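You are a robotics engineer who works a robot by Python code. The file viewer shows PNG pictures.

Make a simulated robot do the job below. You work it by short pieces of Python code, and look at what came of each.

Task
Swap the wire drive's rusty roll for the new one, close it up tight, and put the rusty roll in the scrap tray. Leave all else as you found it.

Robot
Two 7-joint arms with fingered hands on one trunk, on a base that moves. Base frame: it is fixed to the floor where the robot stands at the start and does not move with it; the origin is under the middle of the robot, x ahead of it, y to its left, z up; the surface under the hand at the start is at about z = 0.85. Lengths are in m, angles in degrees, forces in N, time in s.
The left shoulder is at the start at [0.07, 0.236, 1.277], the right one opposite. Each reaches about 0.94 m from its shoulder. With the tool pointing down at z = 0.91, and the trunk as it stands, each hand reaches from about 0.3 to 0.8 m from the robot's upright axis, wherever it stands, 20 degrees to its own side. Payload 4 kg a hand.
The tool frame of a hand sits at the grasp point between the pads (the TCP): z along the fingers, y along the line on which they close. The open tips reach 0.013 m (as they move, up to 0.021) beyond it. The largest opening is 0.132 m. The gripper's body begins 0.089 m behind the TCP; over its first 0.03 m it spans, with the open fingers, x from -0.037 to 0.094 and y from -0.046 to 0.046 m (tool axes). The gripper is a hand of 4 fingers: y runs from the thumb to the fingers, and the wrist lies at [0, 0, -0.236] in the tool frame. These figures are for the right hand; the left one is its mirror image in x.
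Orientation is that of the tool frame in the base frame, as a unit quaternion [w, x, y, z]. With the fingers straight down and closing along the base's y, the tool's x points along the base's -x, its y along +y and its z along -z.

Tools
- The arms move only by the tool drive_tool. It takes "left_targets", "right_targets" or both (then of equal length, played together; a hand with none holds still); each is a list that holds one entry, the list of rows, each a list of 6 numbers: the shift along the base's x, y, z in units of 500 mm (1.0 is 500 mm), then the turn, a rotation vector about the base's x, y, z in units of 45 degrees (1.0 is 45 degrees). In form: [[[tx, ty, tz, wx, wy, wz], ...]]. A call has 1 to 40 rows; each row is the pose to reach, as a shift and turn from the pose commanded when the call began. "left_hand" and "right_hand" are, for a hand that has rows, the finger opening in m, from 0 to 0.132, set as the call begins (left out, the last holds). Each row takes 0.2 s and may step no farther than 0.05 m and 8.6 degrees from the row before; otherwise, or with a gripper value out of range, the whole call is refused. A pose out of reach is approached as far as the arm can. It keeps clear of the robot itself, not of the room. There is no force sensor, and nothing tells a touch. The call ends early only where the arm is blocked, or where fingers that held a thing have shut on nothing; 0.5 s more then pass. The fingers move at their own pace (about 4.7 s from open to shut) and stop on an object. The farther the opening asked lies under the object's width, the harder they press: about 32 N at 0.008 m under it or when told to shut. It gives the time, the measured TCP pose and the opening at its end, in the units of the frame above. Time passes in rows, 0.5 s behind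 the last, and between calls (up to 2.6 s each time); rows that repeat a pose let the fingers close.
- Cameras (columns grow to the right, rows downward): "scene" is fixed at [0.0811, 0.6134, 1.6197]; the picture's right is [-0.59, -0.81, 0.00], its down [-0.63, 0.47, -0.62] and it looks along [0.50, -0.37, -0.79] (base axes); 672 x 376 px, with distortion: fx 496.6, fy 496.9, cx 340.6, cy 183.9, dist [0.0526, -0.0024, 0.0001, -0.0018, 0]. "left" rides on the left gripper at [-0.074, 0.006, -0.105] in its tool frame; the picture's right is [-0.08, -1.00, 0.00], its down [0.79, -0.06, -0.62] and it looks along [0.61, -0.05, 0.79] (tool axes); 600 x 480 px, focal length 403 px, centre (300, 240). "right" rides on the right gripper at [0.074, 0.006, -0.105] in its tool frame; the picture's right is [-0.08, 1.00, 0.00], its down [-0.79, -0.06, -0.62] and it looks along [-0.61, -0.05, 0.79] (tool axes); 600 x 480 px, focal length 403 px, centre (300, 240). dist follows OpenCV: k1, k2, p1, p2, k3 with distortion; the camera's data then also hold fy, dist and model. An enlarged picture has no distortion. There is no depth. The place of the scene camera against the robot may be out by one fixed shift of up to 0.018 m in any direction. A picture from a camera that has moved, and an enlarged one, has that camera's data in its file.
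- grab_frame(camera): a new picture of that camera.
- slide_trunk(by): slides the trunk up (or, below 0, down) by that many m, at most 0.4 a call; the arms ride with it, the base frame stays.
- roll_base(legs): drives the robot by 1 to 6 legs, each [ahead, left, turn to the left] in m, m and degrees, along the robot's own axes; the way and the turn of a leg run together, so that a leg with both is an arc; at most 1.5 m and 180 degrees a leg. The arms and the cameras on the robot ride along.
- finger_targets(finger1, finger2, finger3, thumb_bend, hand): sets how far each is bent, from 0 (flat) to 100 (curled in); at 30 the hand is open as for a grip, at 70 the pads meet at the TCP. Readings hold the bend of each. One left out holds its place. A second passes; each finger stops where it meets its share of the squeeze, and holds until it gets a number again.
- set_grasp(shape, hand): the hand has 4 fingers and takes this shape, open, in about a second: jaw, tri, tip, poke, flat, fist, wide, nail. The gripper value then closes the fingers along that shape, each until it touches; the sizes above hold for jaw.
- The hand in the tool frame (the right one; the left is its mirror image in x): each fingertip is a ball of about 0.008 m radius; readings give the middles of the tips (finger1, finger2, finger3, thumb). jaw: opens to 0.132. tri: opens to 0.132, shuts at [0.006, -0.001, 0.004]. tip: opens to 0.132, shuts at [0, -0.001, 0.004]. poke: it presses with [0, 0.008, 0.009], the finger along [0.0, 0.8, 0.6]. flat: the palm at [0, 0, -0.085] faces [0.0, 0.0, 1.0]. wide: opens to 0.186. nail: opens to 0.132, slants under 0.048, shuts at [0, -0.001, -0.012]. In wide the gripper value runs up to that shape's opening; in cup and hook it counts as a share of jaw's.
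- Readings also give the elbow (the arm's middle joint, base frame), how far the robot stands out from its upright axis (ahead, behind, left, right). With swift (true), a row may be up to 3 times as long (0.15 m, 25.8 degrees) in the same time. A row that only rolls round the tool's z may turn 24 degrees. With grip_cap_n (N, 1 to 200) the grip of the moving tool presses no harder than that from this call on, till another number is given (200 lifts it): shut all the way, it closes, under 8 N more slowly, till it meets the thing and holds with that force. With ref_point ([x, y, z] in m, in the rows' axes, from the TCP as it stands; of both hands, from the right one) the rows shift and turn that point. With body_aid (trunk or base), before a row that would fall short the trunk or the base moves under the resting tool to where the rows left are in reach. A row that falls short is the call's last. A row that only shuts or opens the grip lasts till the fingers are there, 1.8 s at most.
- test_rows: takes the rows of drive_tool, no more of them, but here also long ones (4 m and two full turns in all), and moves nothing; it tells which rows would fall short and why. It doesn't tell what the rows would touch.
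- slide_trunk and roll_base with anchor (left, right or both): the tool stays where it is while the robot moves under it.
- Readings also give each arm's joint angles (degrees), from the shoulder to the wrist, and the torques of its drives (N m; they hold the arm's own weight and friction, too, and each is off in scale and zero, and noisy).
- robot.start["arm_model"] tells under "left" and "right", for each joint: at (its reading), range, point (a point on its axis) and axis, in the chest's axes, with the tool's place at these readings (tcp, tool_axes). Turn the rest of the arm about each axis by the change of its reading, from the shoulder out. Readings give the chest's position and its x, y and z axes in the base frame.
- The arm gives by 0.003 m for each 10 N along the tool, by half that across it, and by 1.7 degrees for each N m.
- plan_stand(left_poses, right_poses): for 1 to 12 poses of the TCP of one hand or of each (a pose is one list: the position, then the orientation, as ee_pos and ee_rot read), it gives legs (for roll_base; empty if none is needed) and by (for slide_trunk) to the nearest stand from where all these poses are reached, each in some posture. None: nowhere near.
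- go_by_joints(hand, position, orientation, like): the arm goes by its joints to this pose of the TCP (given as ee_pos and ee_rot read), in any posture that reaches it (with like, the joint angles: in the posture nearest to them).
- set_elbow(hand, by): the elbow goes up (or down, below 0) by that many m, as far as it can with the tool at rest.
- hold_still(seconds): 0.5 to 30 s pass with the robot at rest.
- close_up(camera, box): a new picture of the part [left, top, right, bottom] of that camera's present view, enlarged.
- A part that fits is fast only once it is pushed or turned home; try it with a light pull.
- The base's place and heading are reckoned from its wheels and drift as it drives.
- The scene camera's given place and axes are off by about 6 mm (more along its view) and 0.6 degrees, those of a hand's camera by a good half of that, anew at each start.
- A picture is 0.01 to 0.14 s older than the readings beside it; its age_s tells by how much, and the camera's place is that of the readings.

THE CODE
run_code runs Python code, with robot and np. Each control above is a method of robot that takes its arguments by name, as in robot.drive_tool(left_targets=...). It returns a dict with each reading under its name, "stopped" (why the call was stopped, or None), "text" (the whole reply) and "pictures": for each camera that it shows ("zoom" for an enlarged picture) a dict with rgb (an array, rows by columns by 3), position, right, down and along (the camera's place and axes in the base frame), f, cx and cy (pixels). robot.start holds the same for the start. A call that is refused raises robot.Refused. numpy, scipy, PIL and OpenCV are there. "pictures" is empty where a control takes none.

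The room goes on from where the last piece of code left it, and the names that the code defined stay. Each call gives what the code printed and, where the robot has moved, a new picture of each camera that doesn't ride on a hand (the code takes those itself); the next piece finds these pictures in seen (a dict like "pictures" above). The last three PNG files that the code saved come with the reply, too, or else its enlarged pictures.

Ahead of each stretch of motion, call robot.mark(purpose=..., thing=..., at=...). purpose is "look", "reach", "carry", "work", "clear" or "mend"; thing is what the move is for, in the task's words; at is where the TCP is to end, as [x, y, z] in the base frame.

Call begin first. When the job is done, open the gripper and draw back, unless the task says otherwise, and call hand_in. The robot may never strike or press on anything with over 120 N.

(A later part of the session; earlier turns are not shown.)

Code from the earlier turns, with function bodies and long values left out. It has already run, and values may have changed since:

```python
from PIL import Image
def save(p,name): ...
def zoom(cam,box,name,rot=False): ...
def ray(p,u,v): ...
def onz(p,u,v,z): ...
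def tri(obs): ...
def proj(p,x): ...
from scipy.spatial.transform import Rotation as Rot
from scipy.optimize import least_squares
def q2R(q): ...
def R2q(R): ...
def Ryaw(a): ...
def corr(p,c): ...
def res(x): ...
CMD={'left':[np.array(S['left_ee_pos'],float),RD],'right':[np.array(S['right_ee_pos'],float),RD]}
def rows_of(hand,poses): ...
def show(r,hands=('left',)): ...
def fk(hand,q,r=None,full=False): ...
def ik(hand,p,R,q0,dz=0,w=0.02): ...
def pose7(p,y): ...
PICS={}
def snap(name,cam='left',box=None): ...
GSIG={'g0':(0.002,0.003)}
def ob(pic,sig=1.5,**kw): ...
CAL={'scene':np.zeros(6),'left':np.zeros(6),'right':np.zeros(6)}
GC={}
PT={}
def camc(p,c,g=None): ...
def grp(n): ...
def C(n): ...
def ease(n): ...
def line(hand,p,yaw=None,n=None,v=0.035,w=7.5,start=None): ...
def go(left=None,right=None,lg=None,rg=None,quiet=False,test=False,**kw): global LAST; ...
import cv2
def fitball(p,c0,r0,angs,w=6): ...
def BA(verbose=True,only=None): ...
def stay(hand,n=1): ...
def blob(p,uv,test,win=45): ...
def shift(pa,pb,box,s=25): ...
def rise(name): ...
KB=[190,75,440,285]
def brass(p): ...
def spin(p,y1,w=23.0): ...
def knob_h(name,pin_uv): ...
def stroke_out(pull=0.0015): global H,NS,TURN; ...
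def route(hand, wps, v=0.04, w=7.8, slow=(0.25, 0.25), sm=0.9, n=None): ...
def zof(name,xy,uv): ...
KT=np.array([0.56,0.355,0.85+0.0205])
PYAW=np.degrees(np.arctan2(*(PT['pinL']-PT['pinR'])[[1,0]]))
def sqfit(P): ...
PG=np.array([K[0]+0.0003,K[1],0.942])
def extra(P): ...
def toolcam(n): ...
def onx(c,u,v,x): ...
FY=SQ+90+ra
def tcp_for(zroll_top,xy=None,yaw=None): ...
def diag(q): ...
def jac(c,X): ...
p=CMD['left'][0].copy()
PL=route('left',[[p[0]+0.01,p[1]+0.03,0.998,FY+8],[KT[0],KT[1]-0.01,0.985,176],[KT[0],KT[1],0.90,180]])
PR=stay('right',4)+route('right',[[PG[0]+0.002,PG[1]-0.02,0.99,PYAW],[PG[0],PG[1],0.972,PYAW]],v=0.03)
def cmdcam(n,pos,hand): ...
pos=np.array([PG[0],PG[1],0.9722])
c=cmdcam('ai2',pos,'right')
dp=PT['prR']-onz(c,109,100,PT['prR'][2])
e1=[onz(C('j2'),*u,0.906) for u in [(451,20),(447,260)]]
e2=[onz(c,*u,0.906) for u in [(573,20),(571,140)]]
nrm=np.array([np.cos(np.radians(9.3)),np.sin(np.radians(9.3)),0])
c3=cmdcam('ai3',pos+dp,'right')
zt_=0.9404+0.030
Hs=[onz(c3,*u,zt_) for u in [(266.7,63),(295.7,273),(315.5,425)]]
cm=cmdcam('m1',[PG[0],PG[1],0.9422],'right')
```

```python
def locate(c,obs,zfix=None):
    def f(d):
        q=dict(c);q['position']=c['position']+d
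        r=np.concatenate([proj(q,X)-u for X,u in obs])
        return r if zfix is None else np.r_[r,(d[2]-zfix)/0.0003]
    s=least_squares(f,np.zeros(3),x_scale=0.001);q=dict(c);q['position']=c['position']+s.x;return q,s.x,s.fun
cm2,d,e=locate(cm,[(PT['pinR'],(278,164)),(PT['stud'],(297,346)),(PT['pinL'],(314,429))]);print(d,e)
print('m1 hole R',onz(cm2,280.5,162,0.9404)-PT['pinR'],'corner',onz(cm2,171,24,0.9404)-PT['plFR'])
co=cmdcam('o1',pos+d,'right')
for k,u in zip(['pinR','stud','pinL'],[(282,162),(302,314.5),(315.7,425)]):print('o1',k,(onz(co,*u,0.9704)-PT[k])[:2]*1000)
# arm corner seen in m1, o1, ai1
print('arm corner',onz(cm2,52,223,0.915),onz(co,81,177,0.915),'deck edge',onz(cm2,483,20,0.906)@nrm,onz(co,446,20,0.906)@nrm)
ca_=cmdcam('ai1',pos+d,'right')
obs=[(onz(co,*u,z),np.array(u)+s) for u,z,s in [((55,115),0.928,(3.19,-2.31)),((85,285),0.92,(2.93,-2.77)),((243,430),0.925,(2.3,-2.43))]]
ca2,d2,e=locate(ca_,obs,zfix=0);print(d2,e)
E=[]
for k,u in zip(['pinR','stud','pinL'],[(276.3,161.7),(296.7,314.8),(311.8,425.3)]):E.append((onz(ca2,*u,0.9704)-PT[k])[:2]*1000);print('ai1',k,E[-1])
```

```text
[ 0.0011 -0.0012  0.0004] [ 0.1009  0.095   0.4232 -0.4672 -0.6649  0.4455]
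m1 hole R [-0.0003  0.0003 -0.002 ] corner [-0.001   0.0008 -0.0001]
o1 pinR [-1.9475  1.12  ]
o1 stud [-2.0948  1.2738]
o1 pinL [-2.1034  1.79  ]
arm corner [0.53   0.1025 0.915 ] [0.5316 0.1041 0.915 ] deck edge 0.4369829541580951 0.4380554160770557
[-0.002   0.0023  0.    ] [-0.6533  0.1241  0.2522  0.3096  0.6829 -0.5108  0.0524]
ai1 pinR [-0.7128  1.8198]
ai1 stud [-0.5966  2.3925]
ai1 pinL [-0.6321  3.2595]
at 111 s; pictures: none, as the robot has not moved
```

```python
MOUNT={}
for h in('left','right'):
    seen_={};
    for n,p in PICS.items():
        if p['cam']==h and 'ee' in p:
            Ri=p['eR'].inv();M=Rot.from_matrix(np.array([p['right'],p['down'],p['along']]).T)
            seen_[grp(n)]=(Ri.apply(p['position']-p['ee']),Ri*M)
    P=np.array([v[0] for v in seen_.values()]);Rs=Rot.concatenate([v[1] for v in seen_.values()])
    print(h,len(P),P.mean(0),P.std(0),np.degrees((Rs*Rs.mean().inv()).as_rotvec()).std(0))
    if h=='right':print(dict(zip(seen_,P)))
    else:print({k:seen_[k][0] for k in('a','b','c','ac','ah')})
    MOUNT[h]=(P.mean(0),Rs.mean())
print(PICS['ai1']['position'],PICS['ai2']['position'],PICS['ai3']['position'])
```

```text
left 28 [-0.0743  0.006  -0.1057] [0.0008 0.001  0.001 ] [0.0893 0.0686 0.0683]
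{'a': array([-0.0731,  0.006 , -0.1065]), 'b': array([-0.0744,  0.0068, -0.1059]), 'c': array([-0.0749,  0.0068, -0.1043]), 'ac': array([-0.0747,  0.0052, -0.1059]), 'ah': array([-0.0724,  0.0071, -0.1069])}
right 5 [ 0.0737  0.0058 -0.1055] [0.0008 0.0007 0.0006] [0.0588 0.0531 0.0498]
{'j': array([ 0.0746,  0.0057, -0.1056]), 'k': array([ 0.0731,  0.0055, -0.1053]), 'm': array([ 0.0733,  0.0057, -0.1047]), 'o': array([ 0.0727,  0.007 , -0.1056]), 'ai': array([ 0.0746,  0.0051, -0.1064])}
[0.4726 0.0319 1.0793] [0.4726 0.0319 1.0793] [0.4726 0.0319 1.0793]
at 111 s; pictures: none, as the robot has not moved
```

```python
MOUNT['left']=(np.array([-0.0742,0.006,-0.1055]),MOUNT['left'][1]);MOUNT['right']=(np.array([0.0742,0.006,-0.1055]),MOUNT['right'][1])
def fixpic(p):
    if 'ee' not in p or p.get('fixed'):return p
    t,Rm=MOUNT[p['cam']];M=Rot.from_matrix(np.array([p['right'],p['down'],p['along']]).T);R2=M*Rm.inv()
    e2=p['position']-R2.apply(t);p['ee']=(p['ee']+e2)/2;p['eR']=Rot.concatenate([p['eR'],R2]).mean()
    p['position']=p['ee']+p['eR'].apply(t);M=(p['eR']*Rm).as_matrix();p['right'],p['down'],p['along']=M.T;p['fixed']=True;return p
for p in PICS.values():fixpic(p)
_snap=snap
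def snap(*a,**k):return fixpic(_snap(*a,**k))
ob('m1',1,pinR=(278,164),stud=(297,346),pinL=(314,429));GSIG['m']=(0.0015,0.0015);GSIG['ai']=(0.0015,0.0015);GSIG['j']=(0.0015,0.0015)
ob('q1',2,pinR=(295,368),stud=(351,68));ob('ag1',2,pinR=(301.5,356.5),stud=(274.5,56.5));ob('ad1',1,stud=(284.5,46))
ob('ai2',1,prR=(109,100),armR=(186,153));ob('m1',1,armR=(51,222));ob('j1',1,armR=(152.5,99.5))
BA(only=['knob','stud','pinR','pinL','plFL','prR','armR','r0']);print(GC['ai'],GC['m'],GC['j'],[PICS[n]['ee']+GC[grp(n)][:3] for n in('ai1','m1','j1')])
tm=toolcam('m1');zpl=(PICS['m1']['ee']+GC['m'][:3])[2]-PT['plFL'][2];print('plate top below tcp',zpl)
za=(PICS['ai1']['ee']+GC['ai'][:3])[2]-zpl
Hs=[onz(C('ai3'),*u,za) for u in [(266.7,63),(295.7,273),(315.5,425)]]
for h,k in zip(Hs,['pinR','stud','pinL']):print(k,h,(h-PT[k])[:2]*1000)
print('edge',onz(C('m1'),483,20,0.906)@nrm,onz(C('ai1'),449,20,0.906)@nrm,onz(C('j2'),451,20,0.906)@nrm)
```

```text
cost 45.9 n 138
scene [ 0.0113 -0.0078  0.0011 -0.0005 -0.0034 -0.0038] +- [0.003  0.0027 0.0026 0.003  0.0035 0.0022]
left [-0.0046 -0.0039  0.0063  0.0017  0.0015 -0.004 ] +- [0.0004 0.0004 0.0005 0.0027 0.0024 0.0024]
right [0.0056 0.0008 0.0019 0.0015 0.0002 0.0008] +- [0.0006 0.0006 0.0006 0.0041 0.0038 0.0031]
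knob [0.469  0.1071 0.9632] +- [0.0002 0.0002 0.0006]
stud [0.469  0.1072 0.9523] +- [0.0002 0.0002 0.0006]
pinR [0.4745 0.0734 0.9428] +- [0.0002 0.0002 0.0005]
pinL [0.4633 0.1406 0.9428] +- [0.0002 0.0003 0.0005]
plFL [0.474  0.1668 0.9409] +- [0.0003 0.0003 0.0006]
prR [0.5399 0.0841 0.9338] +- [0.0003 0.0003 0.0006]
armR [0.531  0.1027 0.9151] +- [0.0014 0.0015 0.0033]
r0 [0.4662 0.0798 0.9325] +- [0.0003 0.0005 0.001 ]
[ 0.0008  0.0002  0.0013 -0.0003  0.      0.0003] [ 0.0008  0.0002 -0.0014 -0.0001 -0.0004 -0.0003] [ 0.0009 -0.0004 -0.0007  0.0002  0.0001 -0.0002] [array([0.4679, 0.1067, 0.9748]), array([0.4698, 0.1066, 0.9429]), array([0.4682, 0.1071, 0.9955])]
plate top below tcp 0.0019910085097186725
pinR [0.4731 0.0737 0.9728] [-1.3832  0.3267]
stud [0.4675 0.1076 0.9728] [-1.4633  0.4475]
pinL [0.4621 0.1418 0.9728] [-1.2305  1.171 ]
edge 0.43667103207977637 0.4366172543898784 0.43749131550859827
at 111 s; pictures: none, as the robot has not moved
```

```python
snap('ai4','right',[185,0,365,130])
im=PICS['ai4']['rgb'].copy();c=C('ai4')
for z in (0.9313,0.921):
    for a in np.radians(np.arange(0,360,6)):
        u=proj(c,[PT['pinR'][0]+0.0197*np.cos(a),PT['pinR'][1]+0.0197*np.sin(a),z]);cv2.circle(im,tuple(int(round(v)) for v in u),1,(255,0,0) if z>0.93 else (0,0,255),-1)
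Image.fromarray(im).resize((1200,960)).save('ov.png')
```

```text
at 111 s; pictures: ai4.png, ov.png
```

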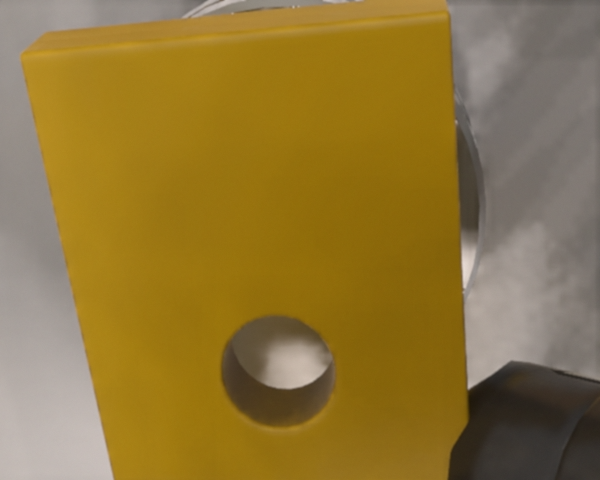

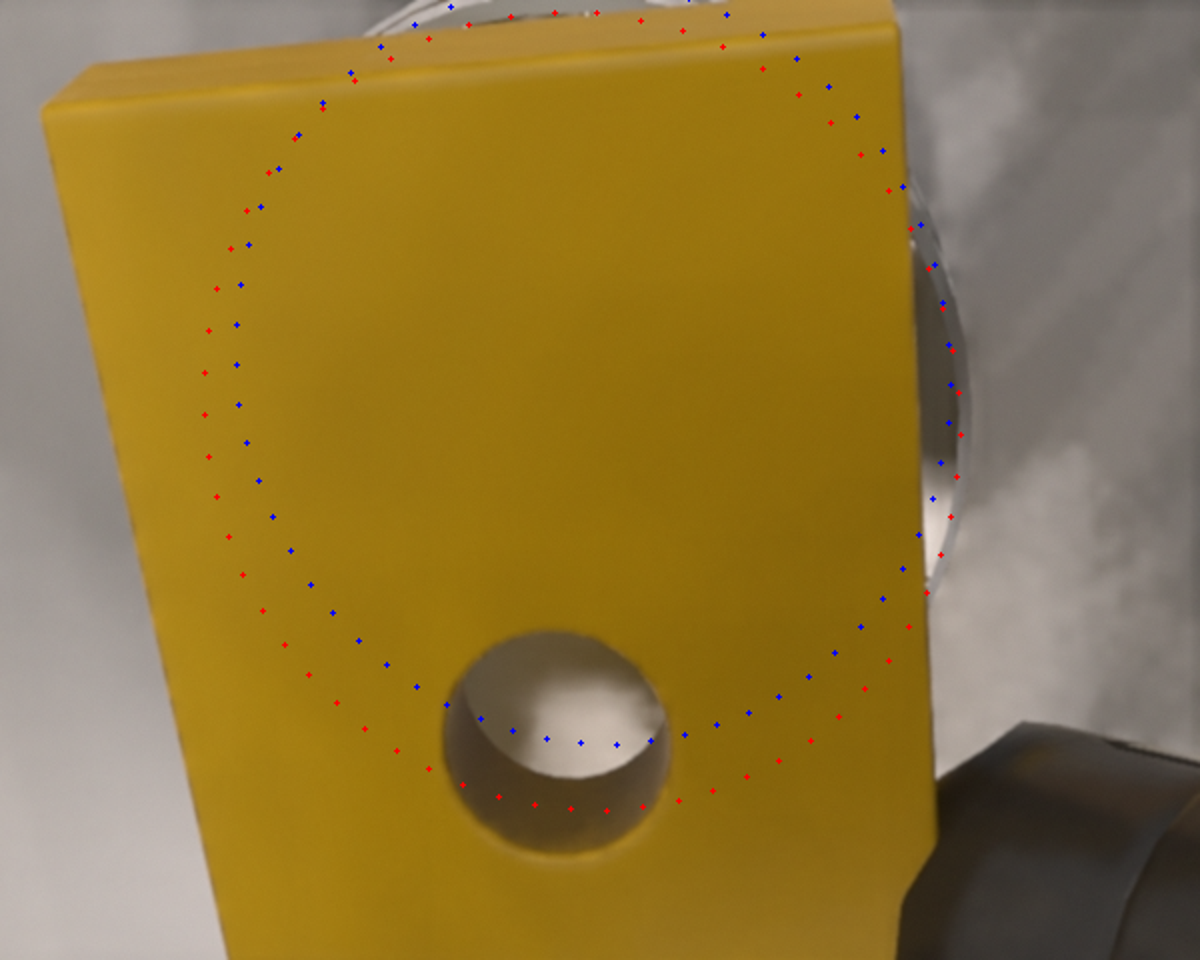

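```python
P2=PG+[0.0008,-0.0011,0]
r=go(right=line('right',[P2[0],P2[1],0.9625],n=3))
snap('aj1','right',[245,180,335,252]);snap('aj2','right',[120,0,450,330]);
```

```text
t 111.4 stopped None
right pos [0.4678, 0.1038, 0.964] cmd [0.4699 0.1057 0.9625] yaw,tilts [98.92 -0.31  0.19] rot err [ 0.19 -0.31 -0.26] gap 0.026
  tips [[0.0225, 0.0203, 0.004], [0.0003, 0.0199, 0.0036], [-0.0236, 0.0208, 0.0035], [0.0001, -0.0211, 0.0029]] bend [63.0, 63.0, 63.0, 63.0]
  q [110.7, -4.2, -112.4, 100.7, -62.7, 15.6, 5.6] tau [13.02, 1.91, 6.28, -1.71, -0.45, -0.21, 0.21] elbow [0.4399, -0.1616, 1.3937]
at 111 s; pictures: scene, aj1.png, aj2.png
```

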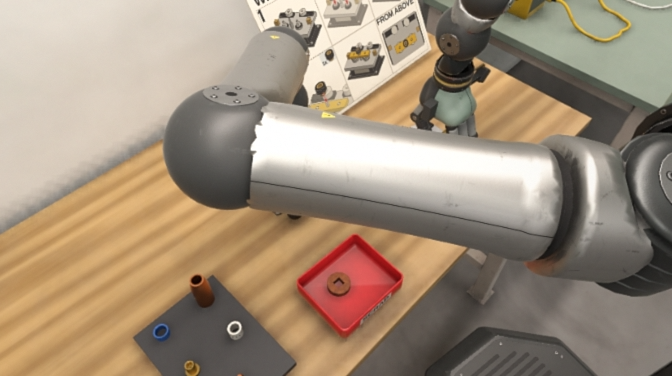

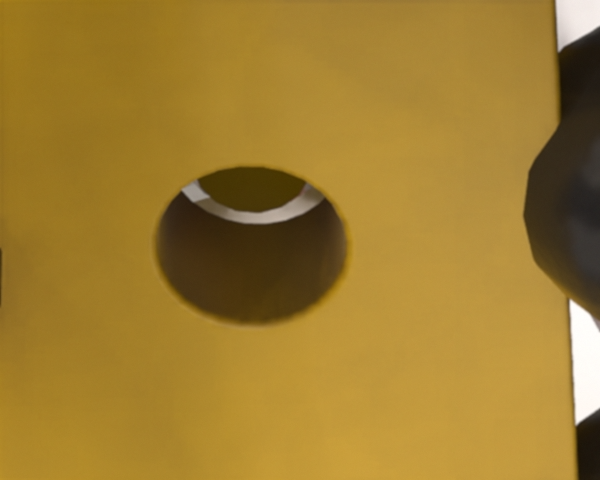

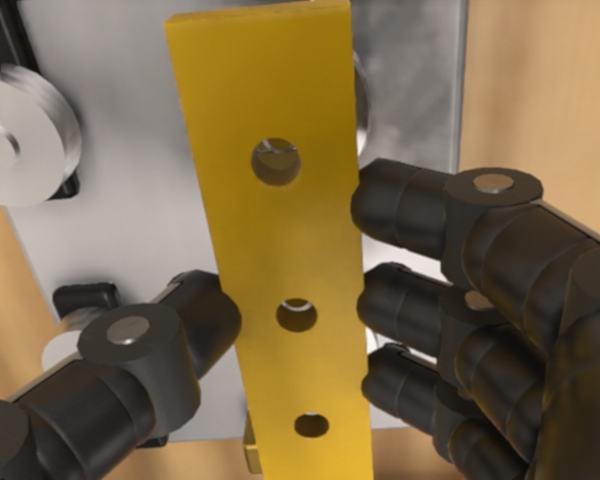

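```python
tc=toolcam('aj1')
for zt_ in (0.001,0.002):
    top=[onz(tc,*u,zt_) for u in [(251,166),(254,324),(155,245),(349,245)]];cen=(top[0]+top[1])/2;print('hole top',top,cen)
    print(' hole bottom far rim',onz(tc,255,224,zt_+0.008))
    for g in (0,0.001,0.002):print(' gap',g,'stud far rim',onz(tc,254,212,zt_+0.008+g))
print('stud flat dia',np.linalg.norm(onz(C('q1'),306,68,0.9523)-onz(C('q1'),396,68,0.9523)),np.linalg.norm(onz(C('q1'),290,55,0.9505)-onz(C('q1'),409,55,0.9505)))
snap('aj3','right',[40,20,340,330]);snap('aj4','right',[225,75,325,150]);print(PICS['aj1']['ee'])
```

```text
hole top [array([0.004 , 0.0008, 0.001 ]), array([-0.0051, -0.0001,  0.001 ]), array([-0.0001, -0.0043,  0.001 ]), array([-0.0008,  0.0049,  0.001 ])] [-0.0005  0.0003  0.001 ]
 hole bottom far rim [-0.0046 -0.0002  0.009 ]
 gap 0 stud far rim [-0.0039 -0.0002  0.009 ]
 gap 0.001 stud far rim [-0.0046 -0.0003  0.01  ]
 gap 0.002 stud far rim [-0.0052 -0.0004  0.011 ]
hole top [array([0.0034, 0.0007, 0.002 ]), array([-0.0058, -0.0002,  0.002 ]), array([-0.0007, -0.0044,  0.002 ]), array([-0.0015,  0.0049,  0.002 ])] [-0.0012  0.0002  0.002 ]
 hole bottom far rim [-0.0053 -0.0003  0.01  ]
 gap 0 stud far rim [-0.0046 -0.0003  0.01  ]
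 gap 0.001 stud far rim [-0.0052 -0.0004  0.011 ]
 gap 0.002 stud far rim [-0.0059 -0.0005  0.012 ]
stud flat dia 0.006026999870389973 0.008096567178697124
[0.4685 0.1047 0.9638]
at 111 s; pictures: aj3.png, aj4.png
```

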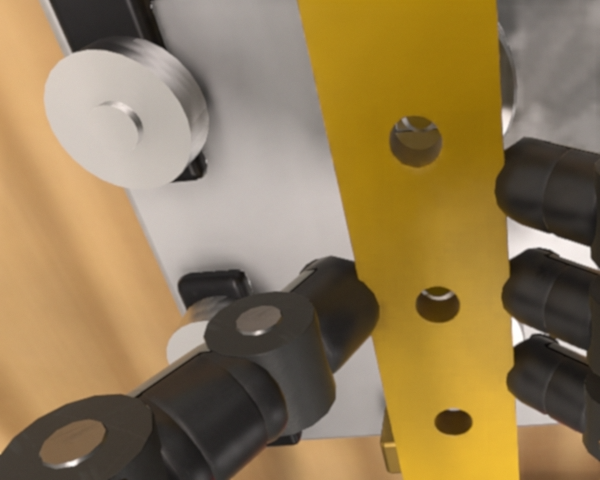

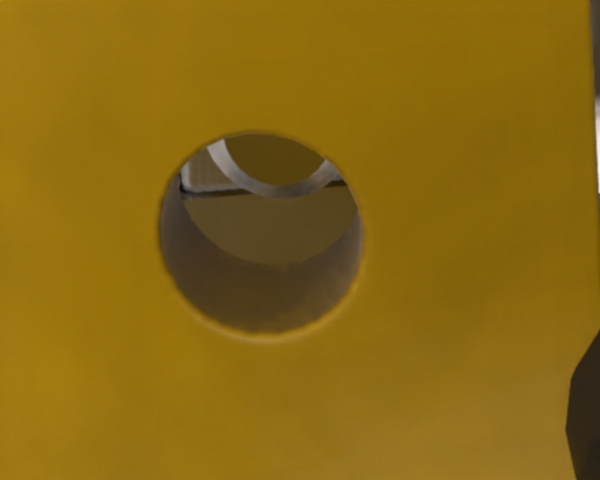

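```python
t4=toolcam('aj4');zt_=0.0015
pd_=np.linalg.norm(onz(toolcam('ae1'),262,277,0.0045)-onz(toolcam('ae1'),370,277,0.0045));print(pd_)
hR=(onz(t4,259,131,zt_)+onz(t4,265,337,zt_))/2;hC=(onz(tc,251,166,zt_)+onz(tc,254,324,zt_))/2;print(hR,hC,hR-hC)
for g in (-0.001,0,0.001,0.002):
    s_=onz(tc,254,212,zt_+0.008+g)+[0.003,0,0];p_=onz(t4,281,186,zt_+0.008+g+0.0095)+[pd_/2,0,0]
    print(g,'stud-hole',(s_-hC)[:2]*1000,'pin-hole',(p_-hR)[:2]*1000)
c=camc(PICS['aj3'],CAL['right']);print(locate(c,[(PT['prR'],(118,127)),(PT['armR'],(204,176))])[1:])
```

```text
0.005662480779227272
[0.0334 0.0001 0.0015] [-0.0009  0.0003  0.0015] [ 0.0342 -0.0002 -0.    ]
-0.001 stud-hole [ 0.3108 -0.4414] pin-hole [-0.6411 -0.4868]
0 stud-hole [-0.3571 -0.5442] pin-hole [-0.9842 -0.5838]
0.001 stud-hole [-1.025  -0.6469] pin-hole [-1.3272 -0.6809]
0.002 stud-hole [-1.693  -0.7496] pin-hole [-1.6703 -0.7779]
(array([ 0.0006, -0.0001, -0.0003]), array([ 0.0215, -0.0377, -0.0258,  0.0451]))
at 111 s; pictures: none, as the robot has not moved
```

```python
kt=onz(toolcam('ah2'),296.5,296,0.9-0.8724);print('knob in tool',kt)
print('brass dia ah2',np.linalg.norm(onz(toolcam('ah2'),185.5,295,0.0276)-onz(toolcam('ah2'),407.5,295,0.0276)),'c1',np.linalg.norm(onz(C('c1'),205,331,PT['knob'][2])-onz(C('c1'),367,331,PT['knob'][2])))
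KG=CMD['left'][0]+Ryaw(180).apply([kt[0],kt[1]+0.0003,0]);KG[2]=0.8704
P3=P2+Ryaw(PYAW).apply([-0.0013,-0.0007,0]);print(P3,KG)
robot.mark(purpose='carry',thing="wire drive's plate (right hand); left hand to the knob",at=[float(P3[0]),float(P3[1]),0.9405])
pth=[(np.r_[P3[:2],0.9625],PYAW)];pth+=line('right',np.r_[P3[:2],0.9545],n=4,start=pth[-1])
r=go(right=pth,left=line('left',KG,n=5),lg=0.040)
snap('ak1','right',[225,80,345,320]);snap('al1','left',KB);
```

```text
knob in tool [ 0.0001 -0.0013  0.0276]
brass dia ah2 0.017906695084029946 c1 0.018012905033530816
[0.4704 0.1071 0.942 ] [0.5601 0.356  0.8704]
t 112.9 stopped None
left pos [0.5607, 0.3548, 0.8708] cmd [0.5601 0.356  0.8704] yaw,tilts [179.66   0.23   0.  ] rot err [ 0.    0.23 -0.34] gap 0.0392
  tips [[-0.0234, 0.1034, -0.0122], [-0.0002, 0.0282, 0.0051], [0.0226, 0.1004, -0.0103], [-0.0005, -0.0291, 0.0035]] bend [1.0, 58.0, 3.0, 58.0]
  q [101.1, 50.7, -124.1, 99.0, -63.9, 3.1, 46.6] tau [13.24, -1.23, 11.22, 0.67, -0.09, -0.15, 0.03] elbow [0.3537, 0.5077, 1.309]
right pos [0.4699, 0.105, 0.9569] cmd [0.4704 0.1071 0.9545] yaw,tilts [98.92 -0.31  0.19] rot err [ 0.19 -0.31 -0.26] gap 0.026
  tips [[0.0225, 0.0203, 0.004], [0.0003, 0.0199, 0.0036], [-0.0236, 0.0208, 0.0035], [0.0001, -0.0211, 0.0029]] bend [63.0, 63.0, 63.0, 63.0]
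  q [109.8, -4.6, -113.0, 100.1, -62.3, 14.9, 5.4] tau [11.93, 3.71, 6.37, -2.8, -0.72, -0.36, 0.3] elbow [0.443, -0.1589, 1.3824]
at 113 s; pictures: scene, ak1.png, al1.png
```

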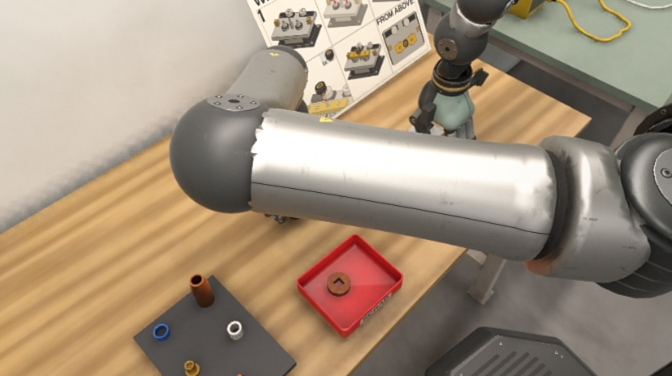

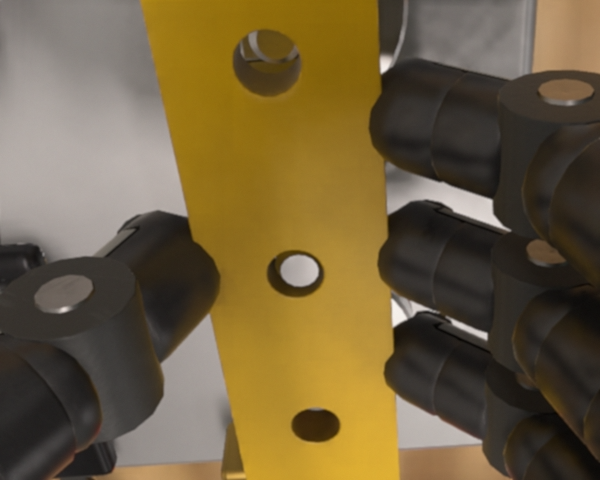

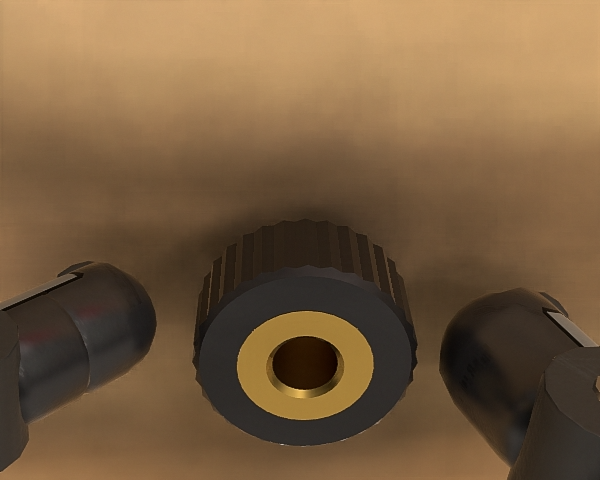

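```python
def knobtool(n,guess):
    e=blob(PICS[n],guess,lambda r,g,b:(r-b>70)&(g>105),win=75*PICS[n]['f']/PICS['f3']['f']);t=toolcam(n)
    return e,[onz(t,*e[0],z) for z in(-0.001,-0.002)]
print(knobtool('al1',(305,365)));print(knobtool('g1',(304,377)));print(knobtool('h5',(300,377)))
P4=P3+Ryaw(PYAW).apply([0,0.0004,0])
robot.mark(purpose='work',thing="wire drive's plate (seat on the pins)",at=[float(P4[0]),float(P4[1]),0.9398])
r=go(right=line('right',np.r_[P4[:2],0.9398],n=5))
snap('am1','right',[120,0,450,330]);
```

```text
(((304.7666320800781, 365.0126037597656), (107.56919860839844, 135.35935974121094), 87.14459991455078), [array([ 0.0001, -0.0005, -0.001 ]), array([-0.0007, -0.0004, -0.002 ])])
(((303.8675231933594, 376.7996520996094), (107.090576171875, 136.55856323242188), 87.28618621826172), [array([ 0.002 , -0.0006, -0.001 ]), array([ 0.0013, -0.0005, -0.002 ])])
(((300.0826110839844, 375.74462890625), (106.00804138183594, 136.06484985351562), 89.4682388305664), [array([ 0.0019, -0.0001, -0.001 ]), array([ 0.0011,  0.0001, -0.002 ])])
t 114.3 stopped None
right pos [0.4684, 0.1059, 0.9441] cmd [0.47   0.107  0.9398] yaw,tilts [99.08  0.1   0.24] rot err [ 0.24  0.1  -0.1 ] gap 0.026
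  tips [[0.0225, 0.0203, 0.004], [0.0003, 0.0199, 0.0036], [-0.0236, 0.0208, 0.0035], [0.0001, -0.0211, 0.0029]] bend [64.0, 63.0, 63.0, 63.0]
  q [108.5, -5.0, -113.8, 99.4, -61.8, 14.0, 5.0] tau [9.32, 2.12, 3.72, -1.49, -0.3, -0.56, 0.15] elbow [0.4467, -0.1552, 1.3775]
at 114 s; pictures: scene, am1.png
```

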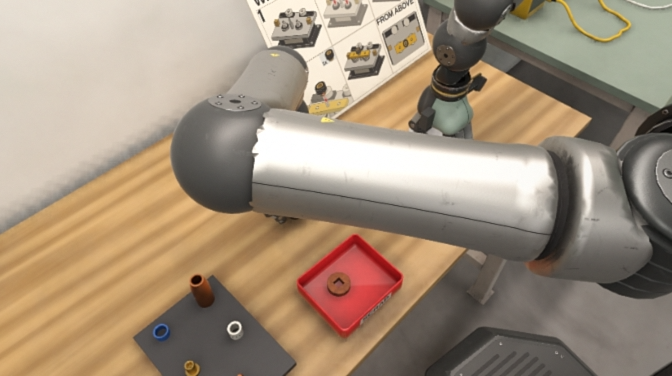

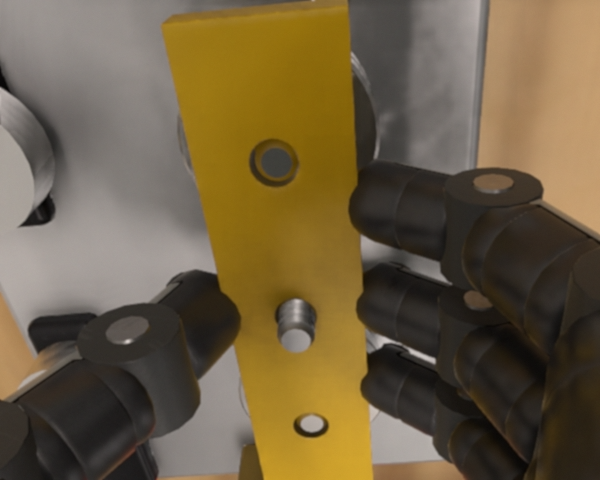

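```python
snap('am2','right',[225,80,345,320])
t=toolcam('am1');tm=toolcam('m1')
def protr(t,hole,top):
    h=onz(t,*hole,0.0015);s=least_squares(lambda z:proj(t,[h[0],h[1],z[0]])-top,[0.0]);return round((0.0015-s.x[0])*1000,1)
print('m1',protr(tm,(280.5,162),(278,164)),protr(tm,(300,314.5),(297,346)),protr(tm,(315,425),(314,429)))
print('am1',protr(t,(274,163),(275.5,163)),protr(t,(296,315),(295,340.5)),protr(t,(311,425),(312,424)))
for b in [(15,85,60,235),(20,305,80,345)]:print(shift(PICS['m1'],PICS['am1'],b,s=10))
Image.fromarray(np.hstack([PICS['m1']['rgb'][:,150:450],PICS['am1']['rgb'][:,150:450]])).resize((1200,960),Image.BICUBIC).save('ov.png')
```

```text
m1 1.2 11.3 1.4
am1 -0.1 9.3 -0.4
(array([ 1.3701, -3.3717]), np.float32(0.9878757))
(array([ 1.5417, -4.4243]), np.float32(0.9965368))
at 114 s; pictures: am2.png, ov.png
```

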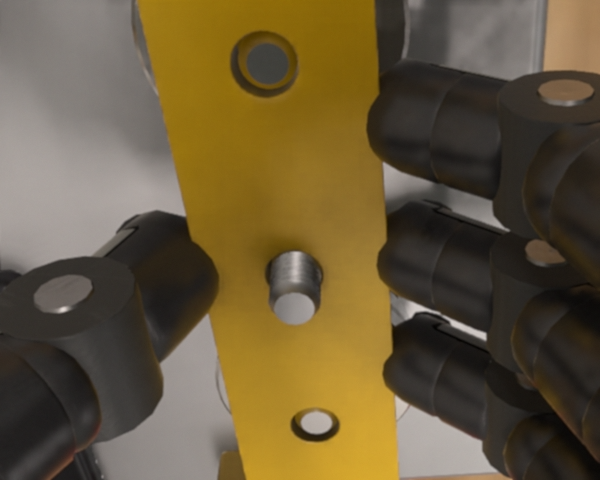

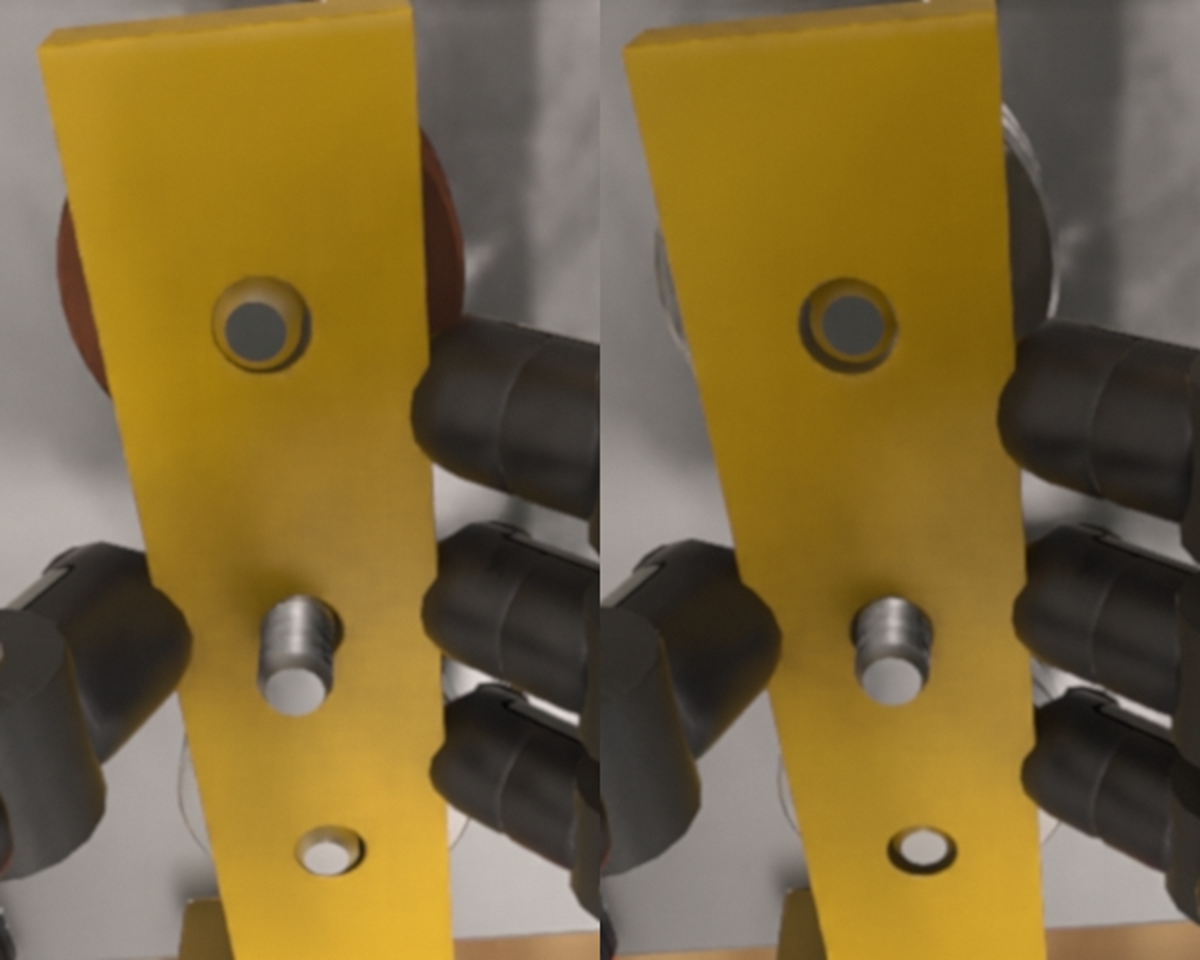

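```python
robot.mark(purpose='clear',thing="wire drive's plate (right hand); left hand pinches the knob",at=[float(P4[0]),float(P4[1]),0.995])
r=go(left=stay('left'),right=stay('right'),lg=0.0,rg=0.044)
snap('an1','right',[120,0,450,330]);snap('an2','right',[225,80,345,320]);snap('ao1','left',KB);
```

```text
t 116.0 stopped None
left pos [0.5599, 0.3557, 0.8697] cmd [0.5601 0.356  0.8704] yaw,tilts [179.66   0.23   0.  ] rot err [ 0.    0.23 -0.34] gap 0.0259
  tips [[-0.0235, 0.0891, -0.0014], [0.0001, 0.0192, 0.0046], [0.0227, 0.0879, -0.0012], [0.0003, -0.0211, 0.0026]] bend [16.0, 64.0, 17.0, 62.0]
  q [101.0, 50.7, -124.1, 98.9, -63.8, 3.0, 46.6] tau [12.74, -2.0, 11.39, 0.31, -0.04, 0.06, -0.04] elbow [0.3537, 0.5077, 1.309]
right pos [0.4693, 0.1067, 0.9394] cmd [0.47   0.107  0.9398] yaw,tilts [99.08 -0.07  0.09] rot err [ 0.09 -0.07 -0.1 ] gap 0.044
  tips [[0.0231, 0.0296, 0.0056], [0.0002, 0.0299, 0.0056], [-0.0229, 0.0305, 0.0052], [-0.0002, -0.0317, 0.0042]] bend [56.0, 57.0, 57.0, 57.0]
  q [108.2, -5.2, -114.1, 99.4, -61.7, 13.4, 5.2] tau [12.83, 3.68, 6.16, -1.82, -0.49, -0.07, 0.18] elbow [0.4469, -0.1547, 1.374]
at 116 s; pictures: scene, an1.png, an2.png, ao1.png
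```

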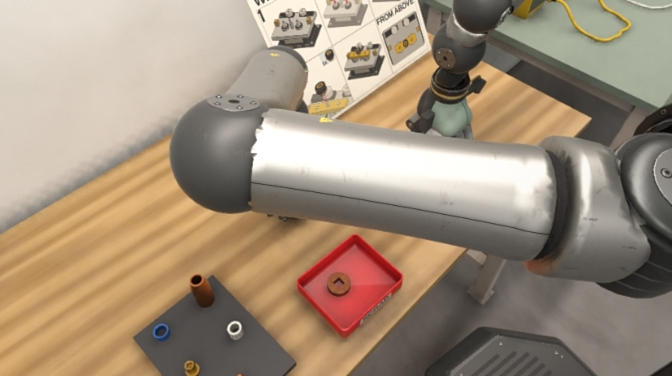

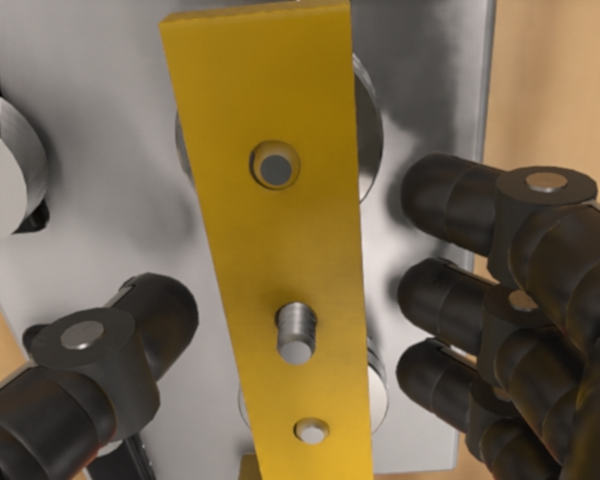

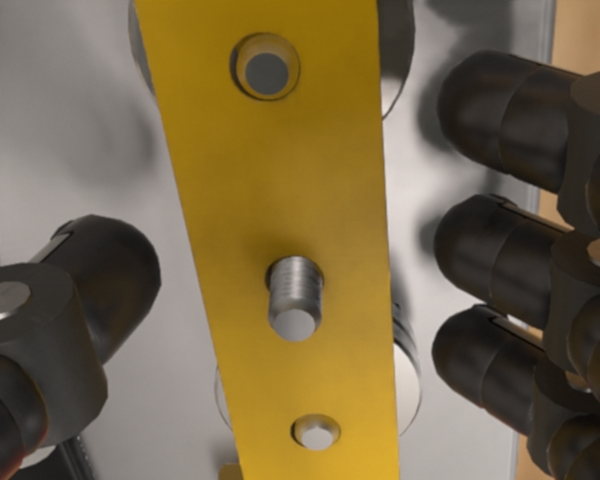

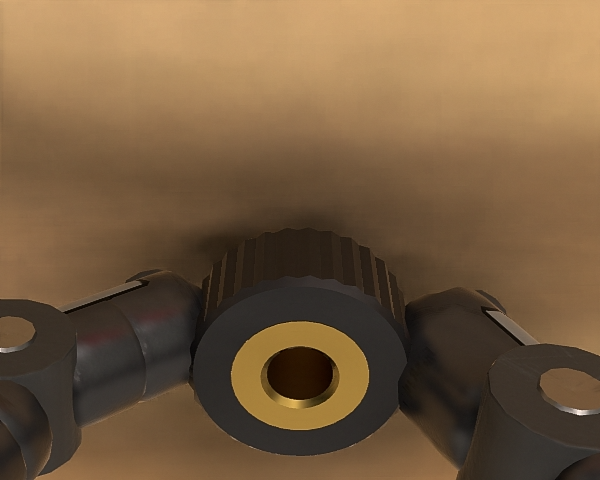

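```python
K=np.r_[PT['stud'][:2],PT['knob'][2]]
kc=knobtool('ao1',(300,376));print(kc)
KO=np.array([0.0008,0.0,0])
tg=np.r_[K[:2],0.9765]-Ryaw(252).apply(KO)
robot.mark(purpose='carry',thing="wire drive's knob (left hand); right hand draws back",at=[float(v) for v in tg])
PR=route('right',[[P4[0],P4[1],0.965,PYAW],[P4[0],P4[1],1.0,PYAW],[0.50,-0.22,1.05,PYAW]])
PL=route('left',[[KG[0],KG[1],0.89,180],[KG[0],KG[1],0.985,186],[tg[0],tg[1]+0.01,1.005,250],[*tg,252]])
print(len(PL),len(PR),min(np.linalg.norm(PL[min(i,len(PL)-1)][0]-PR[min(i,len(PR)-1)][0]) for i in range(25)))
go(left=PL,right=PR,test=True)
r=go(left=PL,right=PR)
snap('ap1','left',KB);snap('ap2');snap('s18','scene',[400,118,480,188]);
```

```text
(((299.6697998046875, 375.3060302734375), (107.4418716430664, 136.7339630126953), 89.46166229248047), [array([ 0.0018,  0.    , -0.001 ]), array([ 0.0011,  0.0001, -0.002 ])])
16 14 0.2729011874798086
every row is in reach
left fingertips at the last pose, as now bent (base frame): [[0.546, 0.057, 0.978], [0.487, 0.1, 0.973], [0.56, 0.101, 0.978], [0.449, 0.113, 0.975]]
right fingertips at the last pose, as now bent (base frame): [[0.472, -0.248, 1.046], [0.469, -0.225, 1.046], [0.465, -0.203, 1.046], [0.53, -0.216, 1.047]]
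t 120.4 stopped None
left pos [0.4691, 0.1074, 0.9765] cmd [0.4687 0.1064 0.9765] yaw,tilts [-107.98    0.03   -0.16] rot err [-0.16  0.03  0.02] gap 0.0261
  tips [[-0.0228, 0.0788, 0.0029], [0.0001, 0.0192, 0.0046], [0.0233, 0.0807, 0.0034], [0.0003, -0.0211, 0.0026]] bend [26.0, 64.0, 23.0, 62.0]
  q [109.3, 25.2, -110.6, 121.3, -70.4, 8.5, 166.6] tau [12.96, -0.15, 10.97, -0.18, -0.06, -0.1, -0.03] elbow [0.4295, 0.3764, 1.3792]
right pos [0.4994, -0.2215, 1.0517] cmd [ 0.5  -0.22  1.05] yaw,tilts [99.08 -0.07  0.09] rot err [ 0.09 -0.07 -0.1 ] gap 0.0438
  tips [[0.0231, 0.0296, 0.0056], [0.0002, 0.0299, 0.0056], [-0.023, 0.0298, 0.0063], [-0.0002, -0.0317, 0.0042]] bend [56.0, 57.0, 57.0, 57.0]
  q [129.0, 46.1, -123.8, 122.4, -72.4, 19.5, -27.6] tau [10.54, -7.11, 6.56, -2.24, -0.51, -0.13, 0.35] elbow [0.3266, -0.4465, 1.4297]
at 120 s; pictures: scene, ap1.png, ap2.png, s18.png
```

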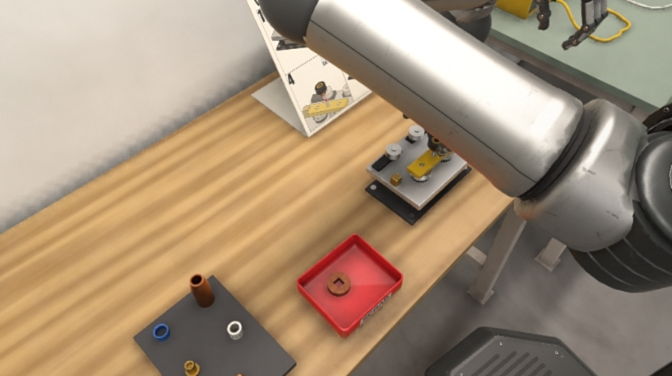

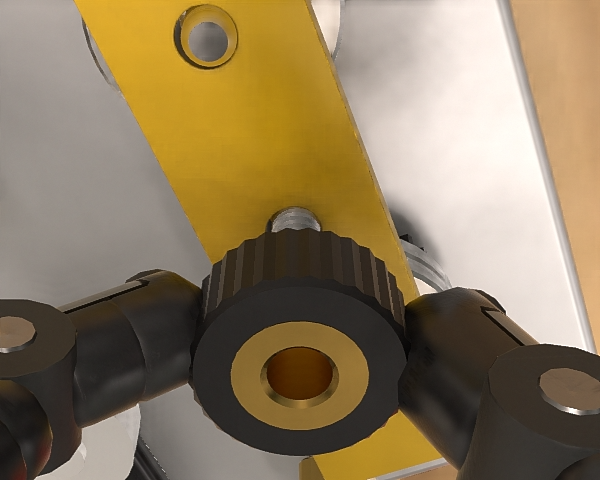

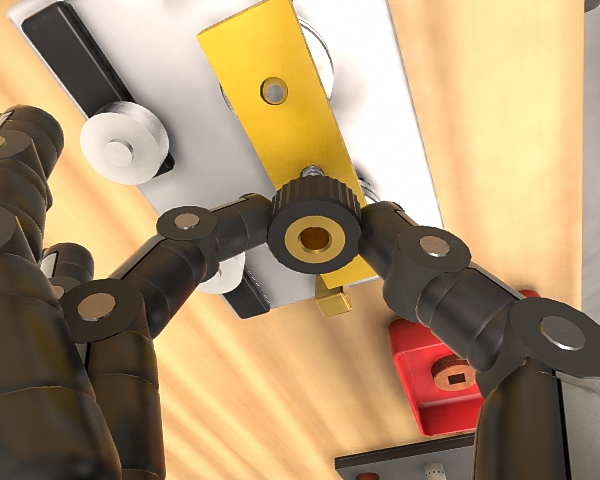

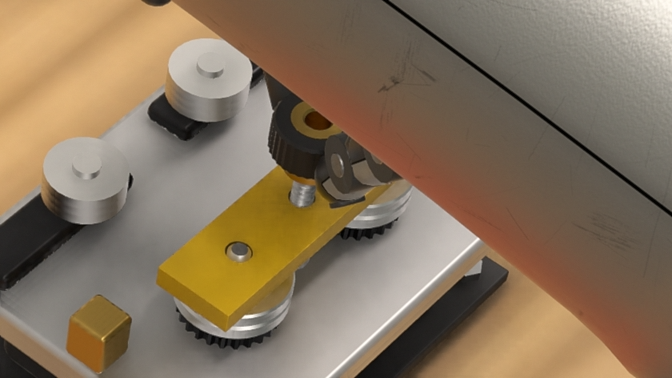

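```python
s=snap('s19','scene',[415,130,460,165])
c,d,e=locate(camc(PICS['ap1'],CAL['left']),[(PT['pinR'],(208.5,42))],zfix=0);print(d,e)
uv=blob(PICS['ap1'],(300,376),lambda r,g,b:(r-b>45)&(g>75),win=75)[0];print(uv)
X,e=tri([(c,*uv),(C('s18'),317.5,119.5)]);print(X,e,(X-K)*1000)
# same measure while it was on the thread
c4,d,e=locate(camc(PICS['h4'],CAL['left']),[(PT['pinR'],(203,69))],zfix=0)
uv4=blob(PICS['h4'],(300,372),lambda r,g,b:(r-b>45)&(g>75),win=75)[0]
print('h4',(onz(c4,*uv4,K[2]+0.00465)-K)*1000,d)
print('s6',(onz(C('s1'),338+2.5,116-11.05,K[2]+0.00465)-K)*1000)
im=s['rgb'].copy();cs=C('s19')
for z,rad in ((X[2],0.009),(X[2]-0.0222,0.009),(0.941,0.004)):
    for a in np.radians(np.arange(0,360,10)):
        u=proj(cs,[K[0]+rad*np.cos(a),K[1]+rad*np.sin(a),z]);cv2.circle(im,tuple(int(round(v)) for v in u),1,(0,255,255),-1)
Image.fromarray(im).resize((1344,756)).save('ov.png')
```

```text
[ 0.0003 -0.0005  0.    ] [ 0. -0.  0.]
(299.310546875, 375.3692626953125)
[0.4695 0.107  0.9795] [0.0, 0.0] [ 0.5439 -0.2108 16.2275]
h4 [-0.1116 -0.295   4.65  ] [ 0.0005  0.0003 -0.    ]
s6 [ 0.3027 -0.4004  4.65  ]
at 120 s; pictures: s19.png, ov.png
```

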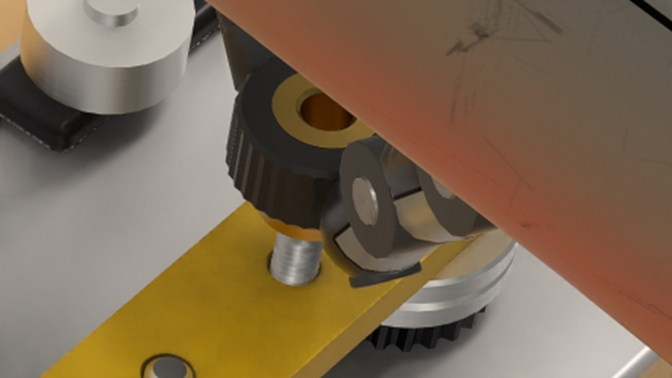

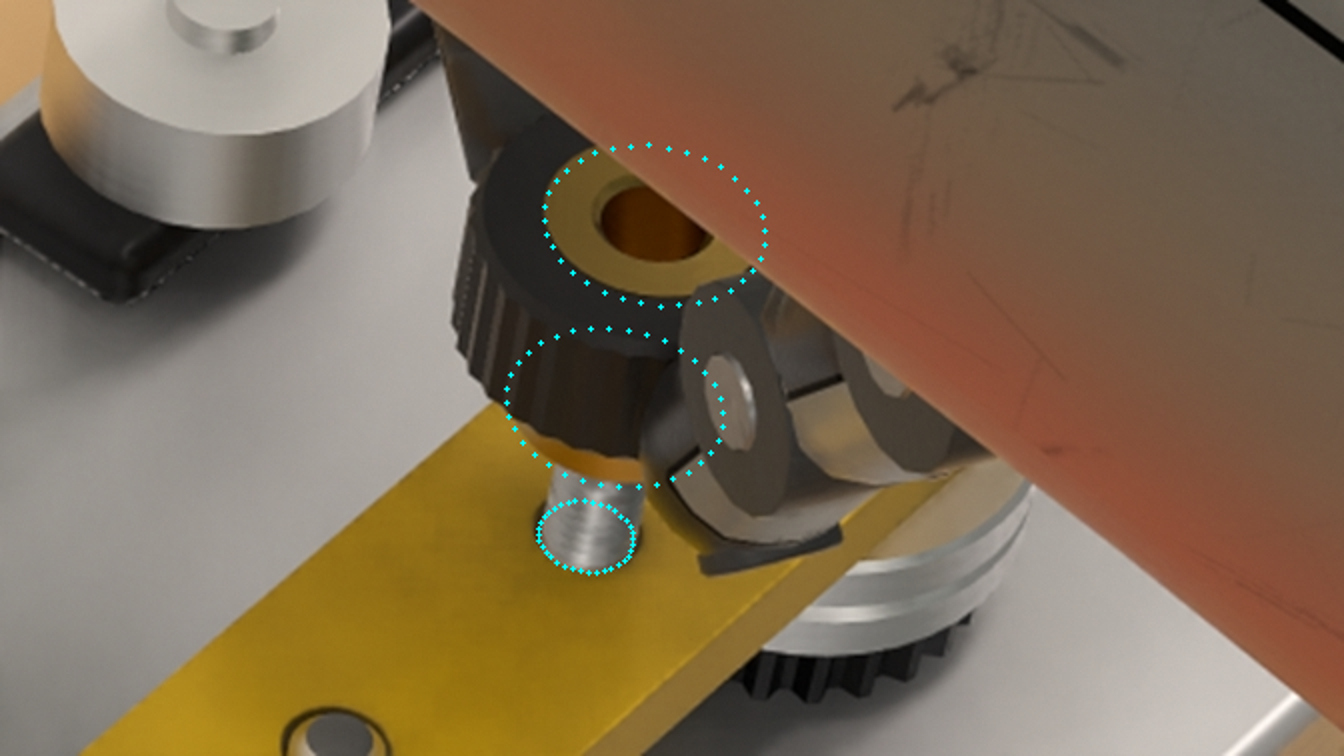

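```python
p=CMD['left'][0]+[-0.0003,0.0001,0];p[2]=0.9645
robot.mark(purpose='work',thing="wire drive's knob (start on the stud)",at=[float(v) for v in p])
r=go(left=line('left',p,n=5))
def khand(n):
    snap(n,'left',KB);g=cv2.cvtColor(PICS[n]['rgb'],cv2.COLOR_RGB2GRAY);u=proj(C(n),PT['pinR'])
    e=blob(PICS[n],u,lambda r,g,b:(r-b<35)&(g>70),win=32);pin=np.array(e[0])
    c=C(n);c['position']=c['position']+(PT['pinR']-onz(c,*pin,PT['pinR'][2]))
    uv=np.array(blob(PICS[n],(300,373),lambda r,g,b:(r-b>45)&(g>75),win=78)[0]);a=proj(c,K);d=(proj(c,K+[0,0,0.005])-a)/5
    h=(uv-a)@d/(d@d);print('pin',pin,np.round(e[1]),'brass',uv,'H mm',h);return h/1000
khand('aq1');snap('s20','scene',[400,128,470,188]);
```

```text
t 121.7 stopped None
left pos [0.4681, 0.1068, 0.9658] cmd [0.4684 0.1065 0.9645] yaw,tilts [-108.07    0.03   -0.16] rot err [-0.16  0.03 -0.07] gap 0.0261
  tips [[-0.0228, 0.0788, 0.0029], [0.0001, 0.0192, 0.0046], [0.0233, 0.0807, 0.0034], [0.0003, -0.0211, 0.0026]] bend [26.0, 64.0, 23.0, 62.0]
  q [107.9, 24.9, -111.3, 120.8, -69.9, 6.9, 166.2] tau [12.88, 0.1, 10.96, -0.08, -0.03, -0.64, 0.02] elbow [0.432, 0.3763, 1.3709]
pin [202.3001  71.3734] [39. 40.] brass [301.0936 376.8388] H mm 4.5961322102429705
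at 122 s; pictures: scene, aq1.png, s20.png
```

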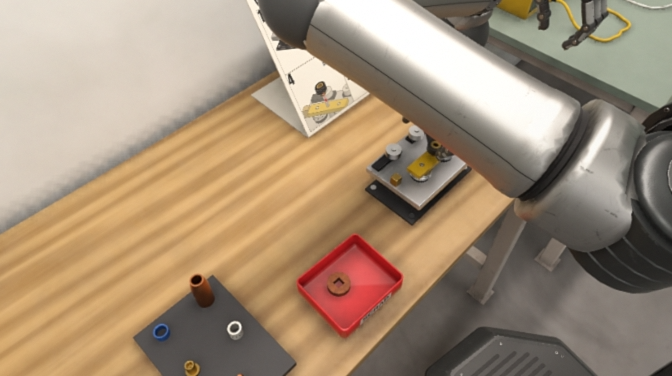

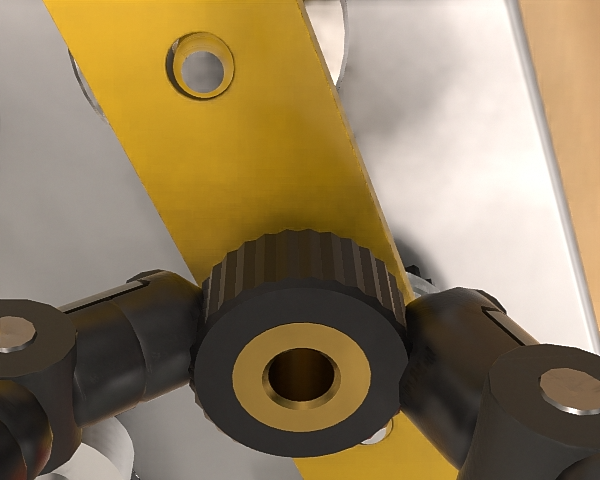

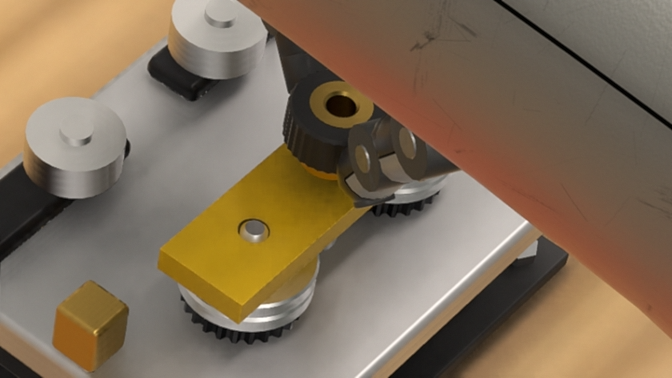

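```python
KX=np.array([0.4688,0.1069])
robot.mark(purpose='work',thing="wire drive's knob (screw down)",at=[float(KX[0]),float(KX[1]),0.9605])
r=go(left=spin([*KX,0.9623],-84))
khand('ar1');rise('s21')
```

```text
t 125.2 stopped None
left pos [0.4688, 0.1069, 0.9635] cmd [0.4688 0.1069 0.9623] yaw,tilts [-84.16   0.    -0.  ] rot err [ 0.    0.   -0.16] gap 0.0261
  tips [[-0.0228, 0.0788, 0.0029], [0.0001, 0.0192, 0.0046], [0.0233, 0.0807, 0.0034], [0.0003, -0.0211, 0.0026]] bend [26.0, 64.0, 23.0, 62.0]
  q [122.9, 16.7, -129.8, 122.1, -49.7, 12.5, -165.4] tau [12.73, 1.07, 7.38, -1.32, -0.31, -1.01, 0.03] elbow [0.4146, 0.3332, 1.45]
pin [307.7146  53.8055] [40. 41.] brass [301.5167 376.3922] H mm 3.099827255587581
shift [ 2.0467 -9.0981] 0.9818688 rise mm 3.8276834211869337
at 125 s; pictures: scene, ar1.png, s21.png
```

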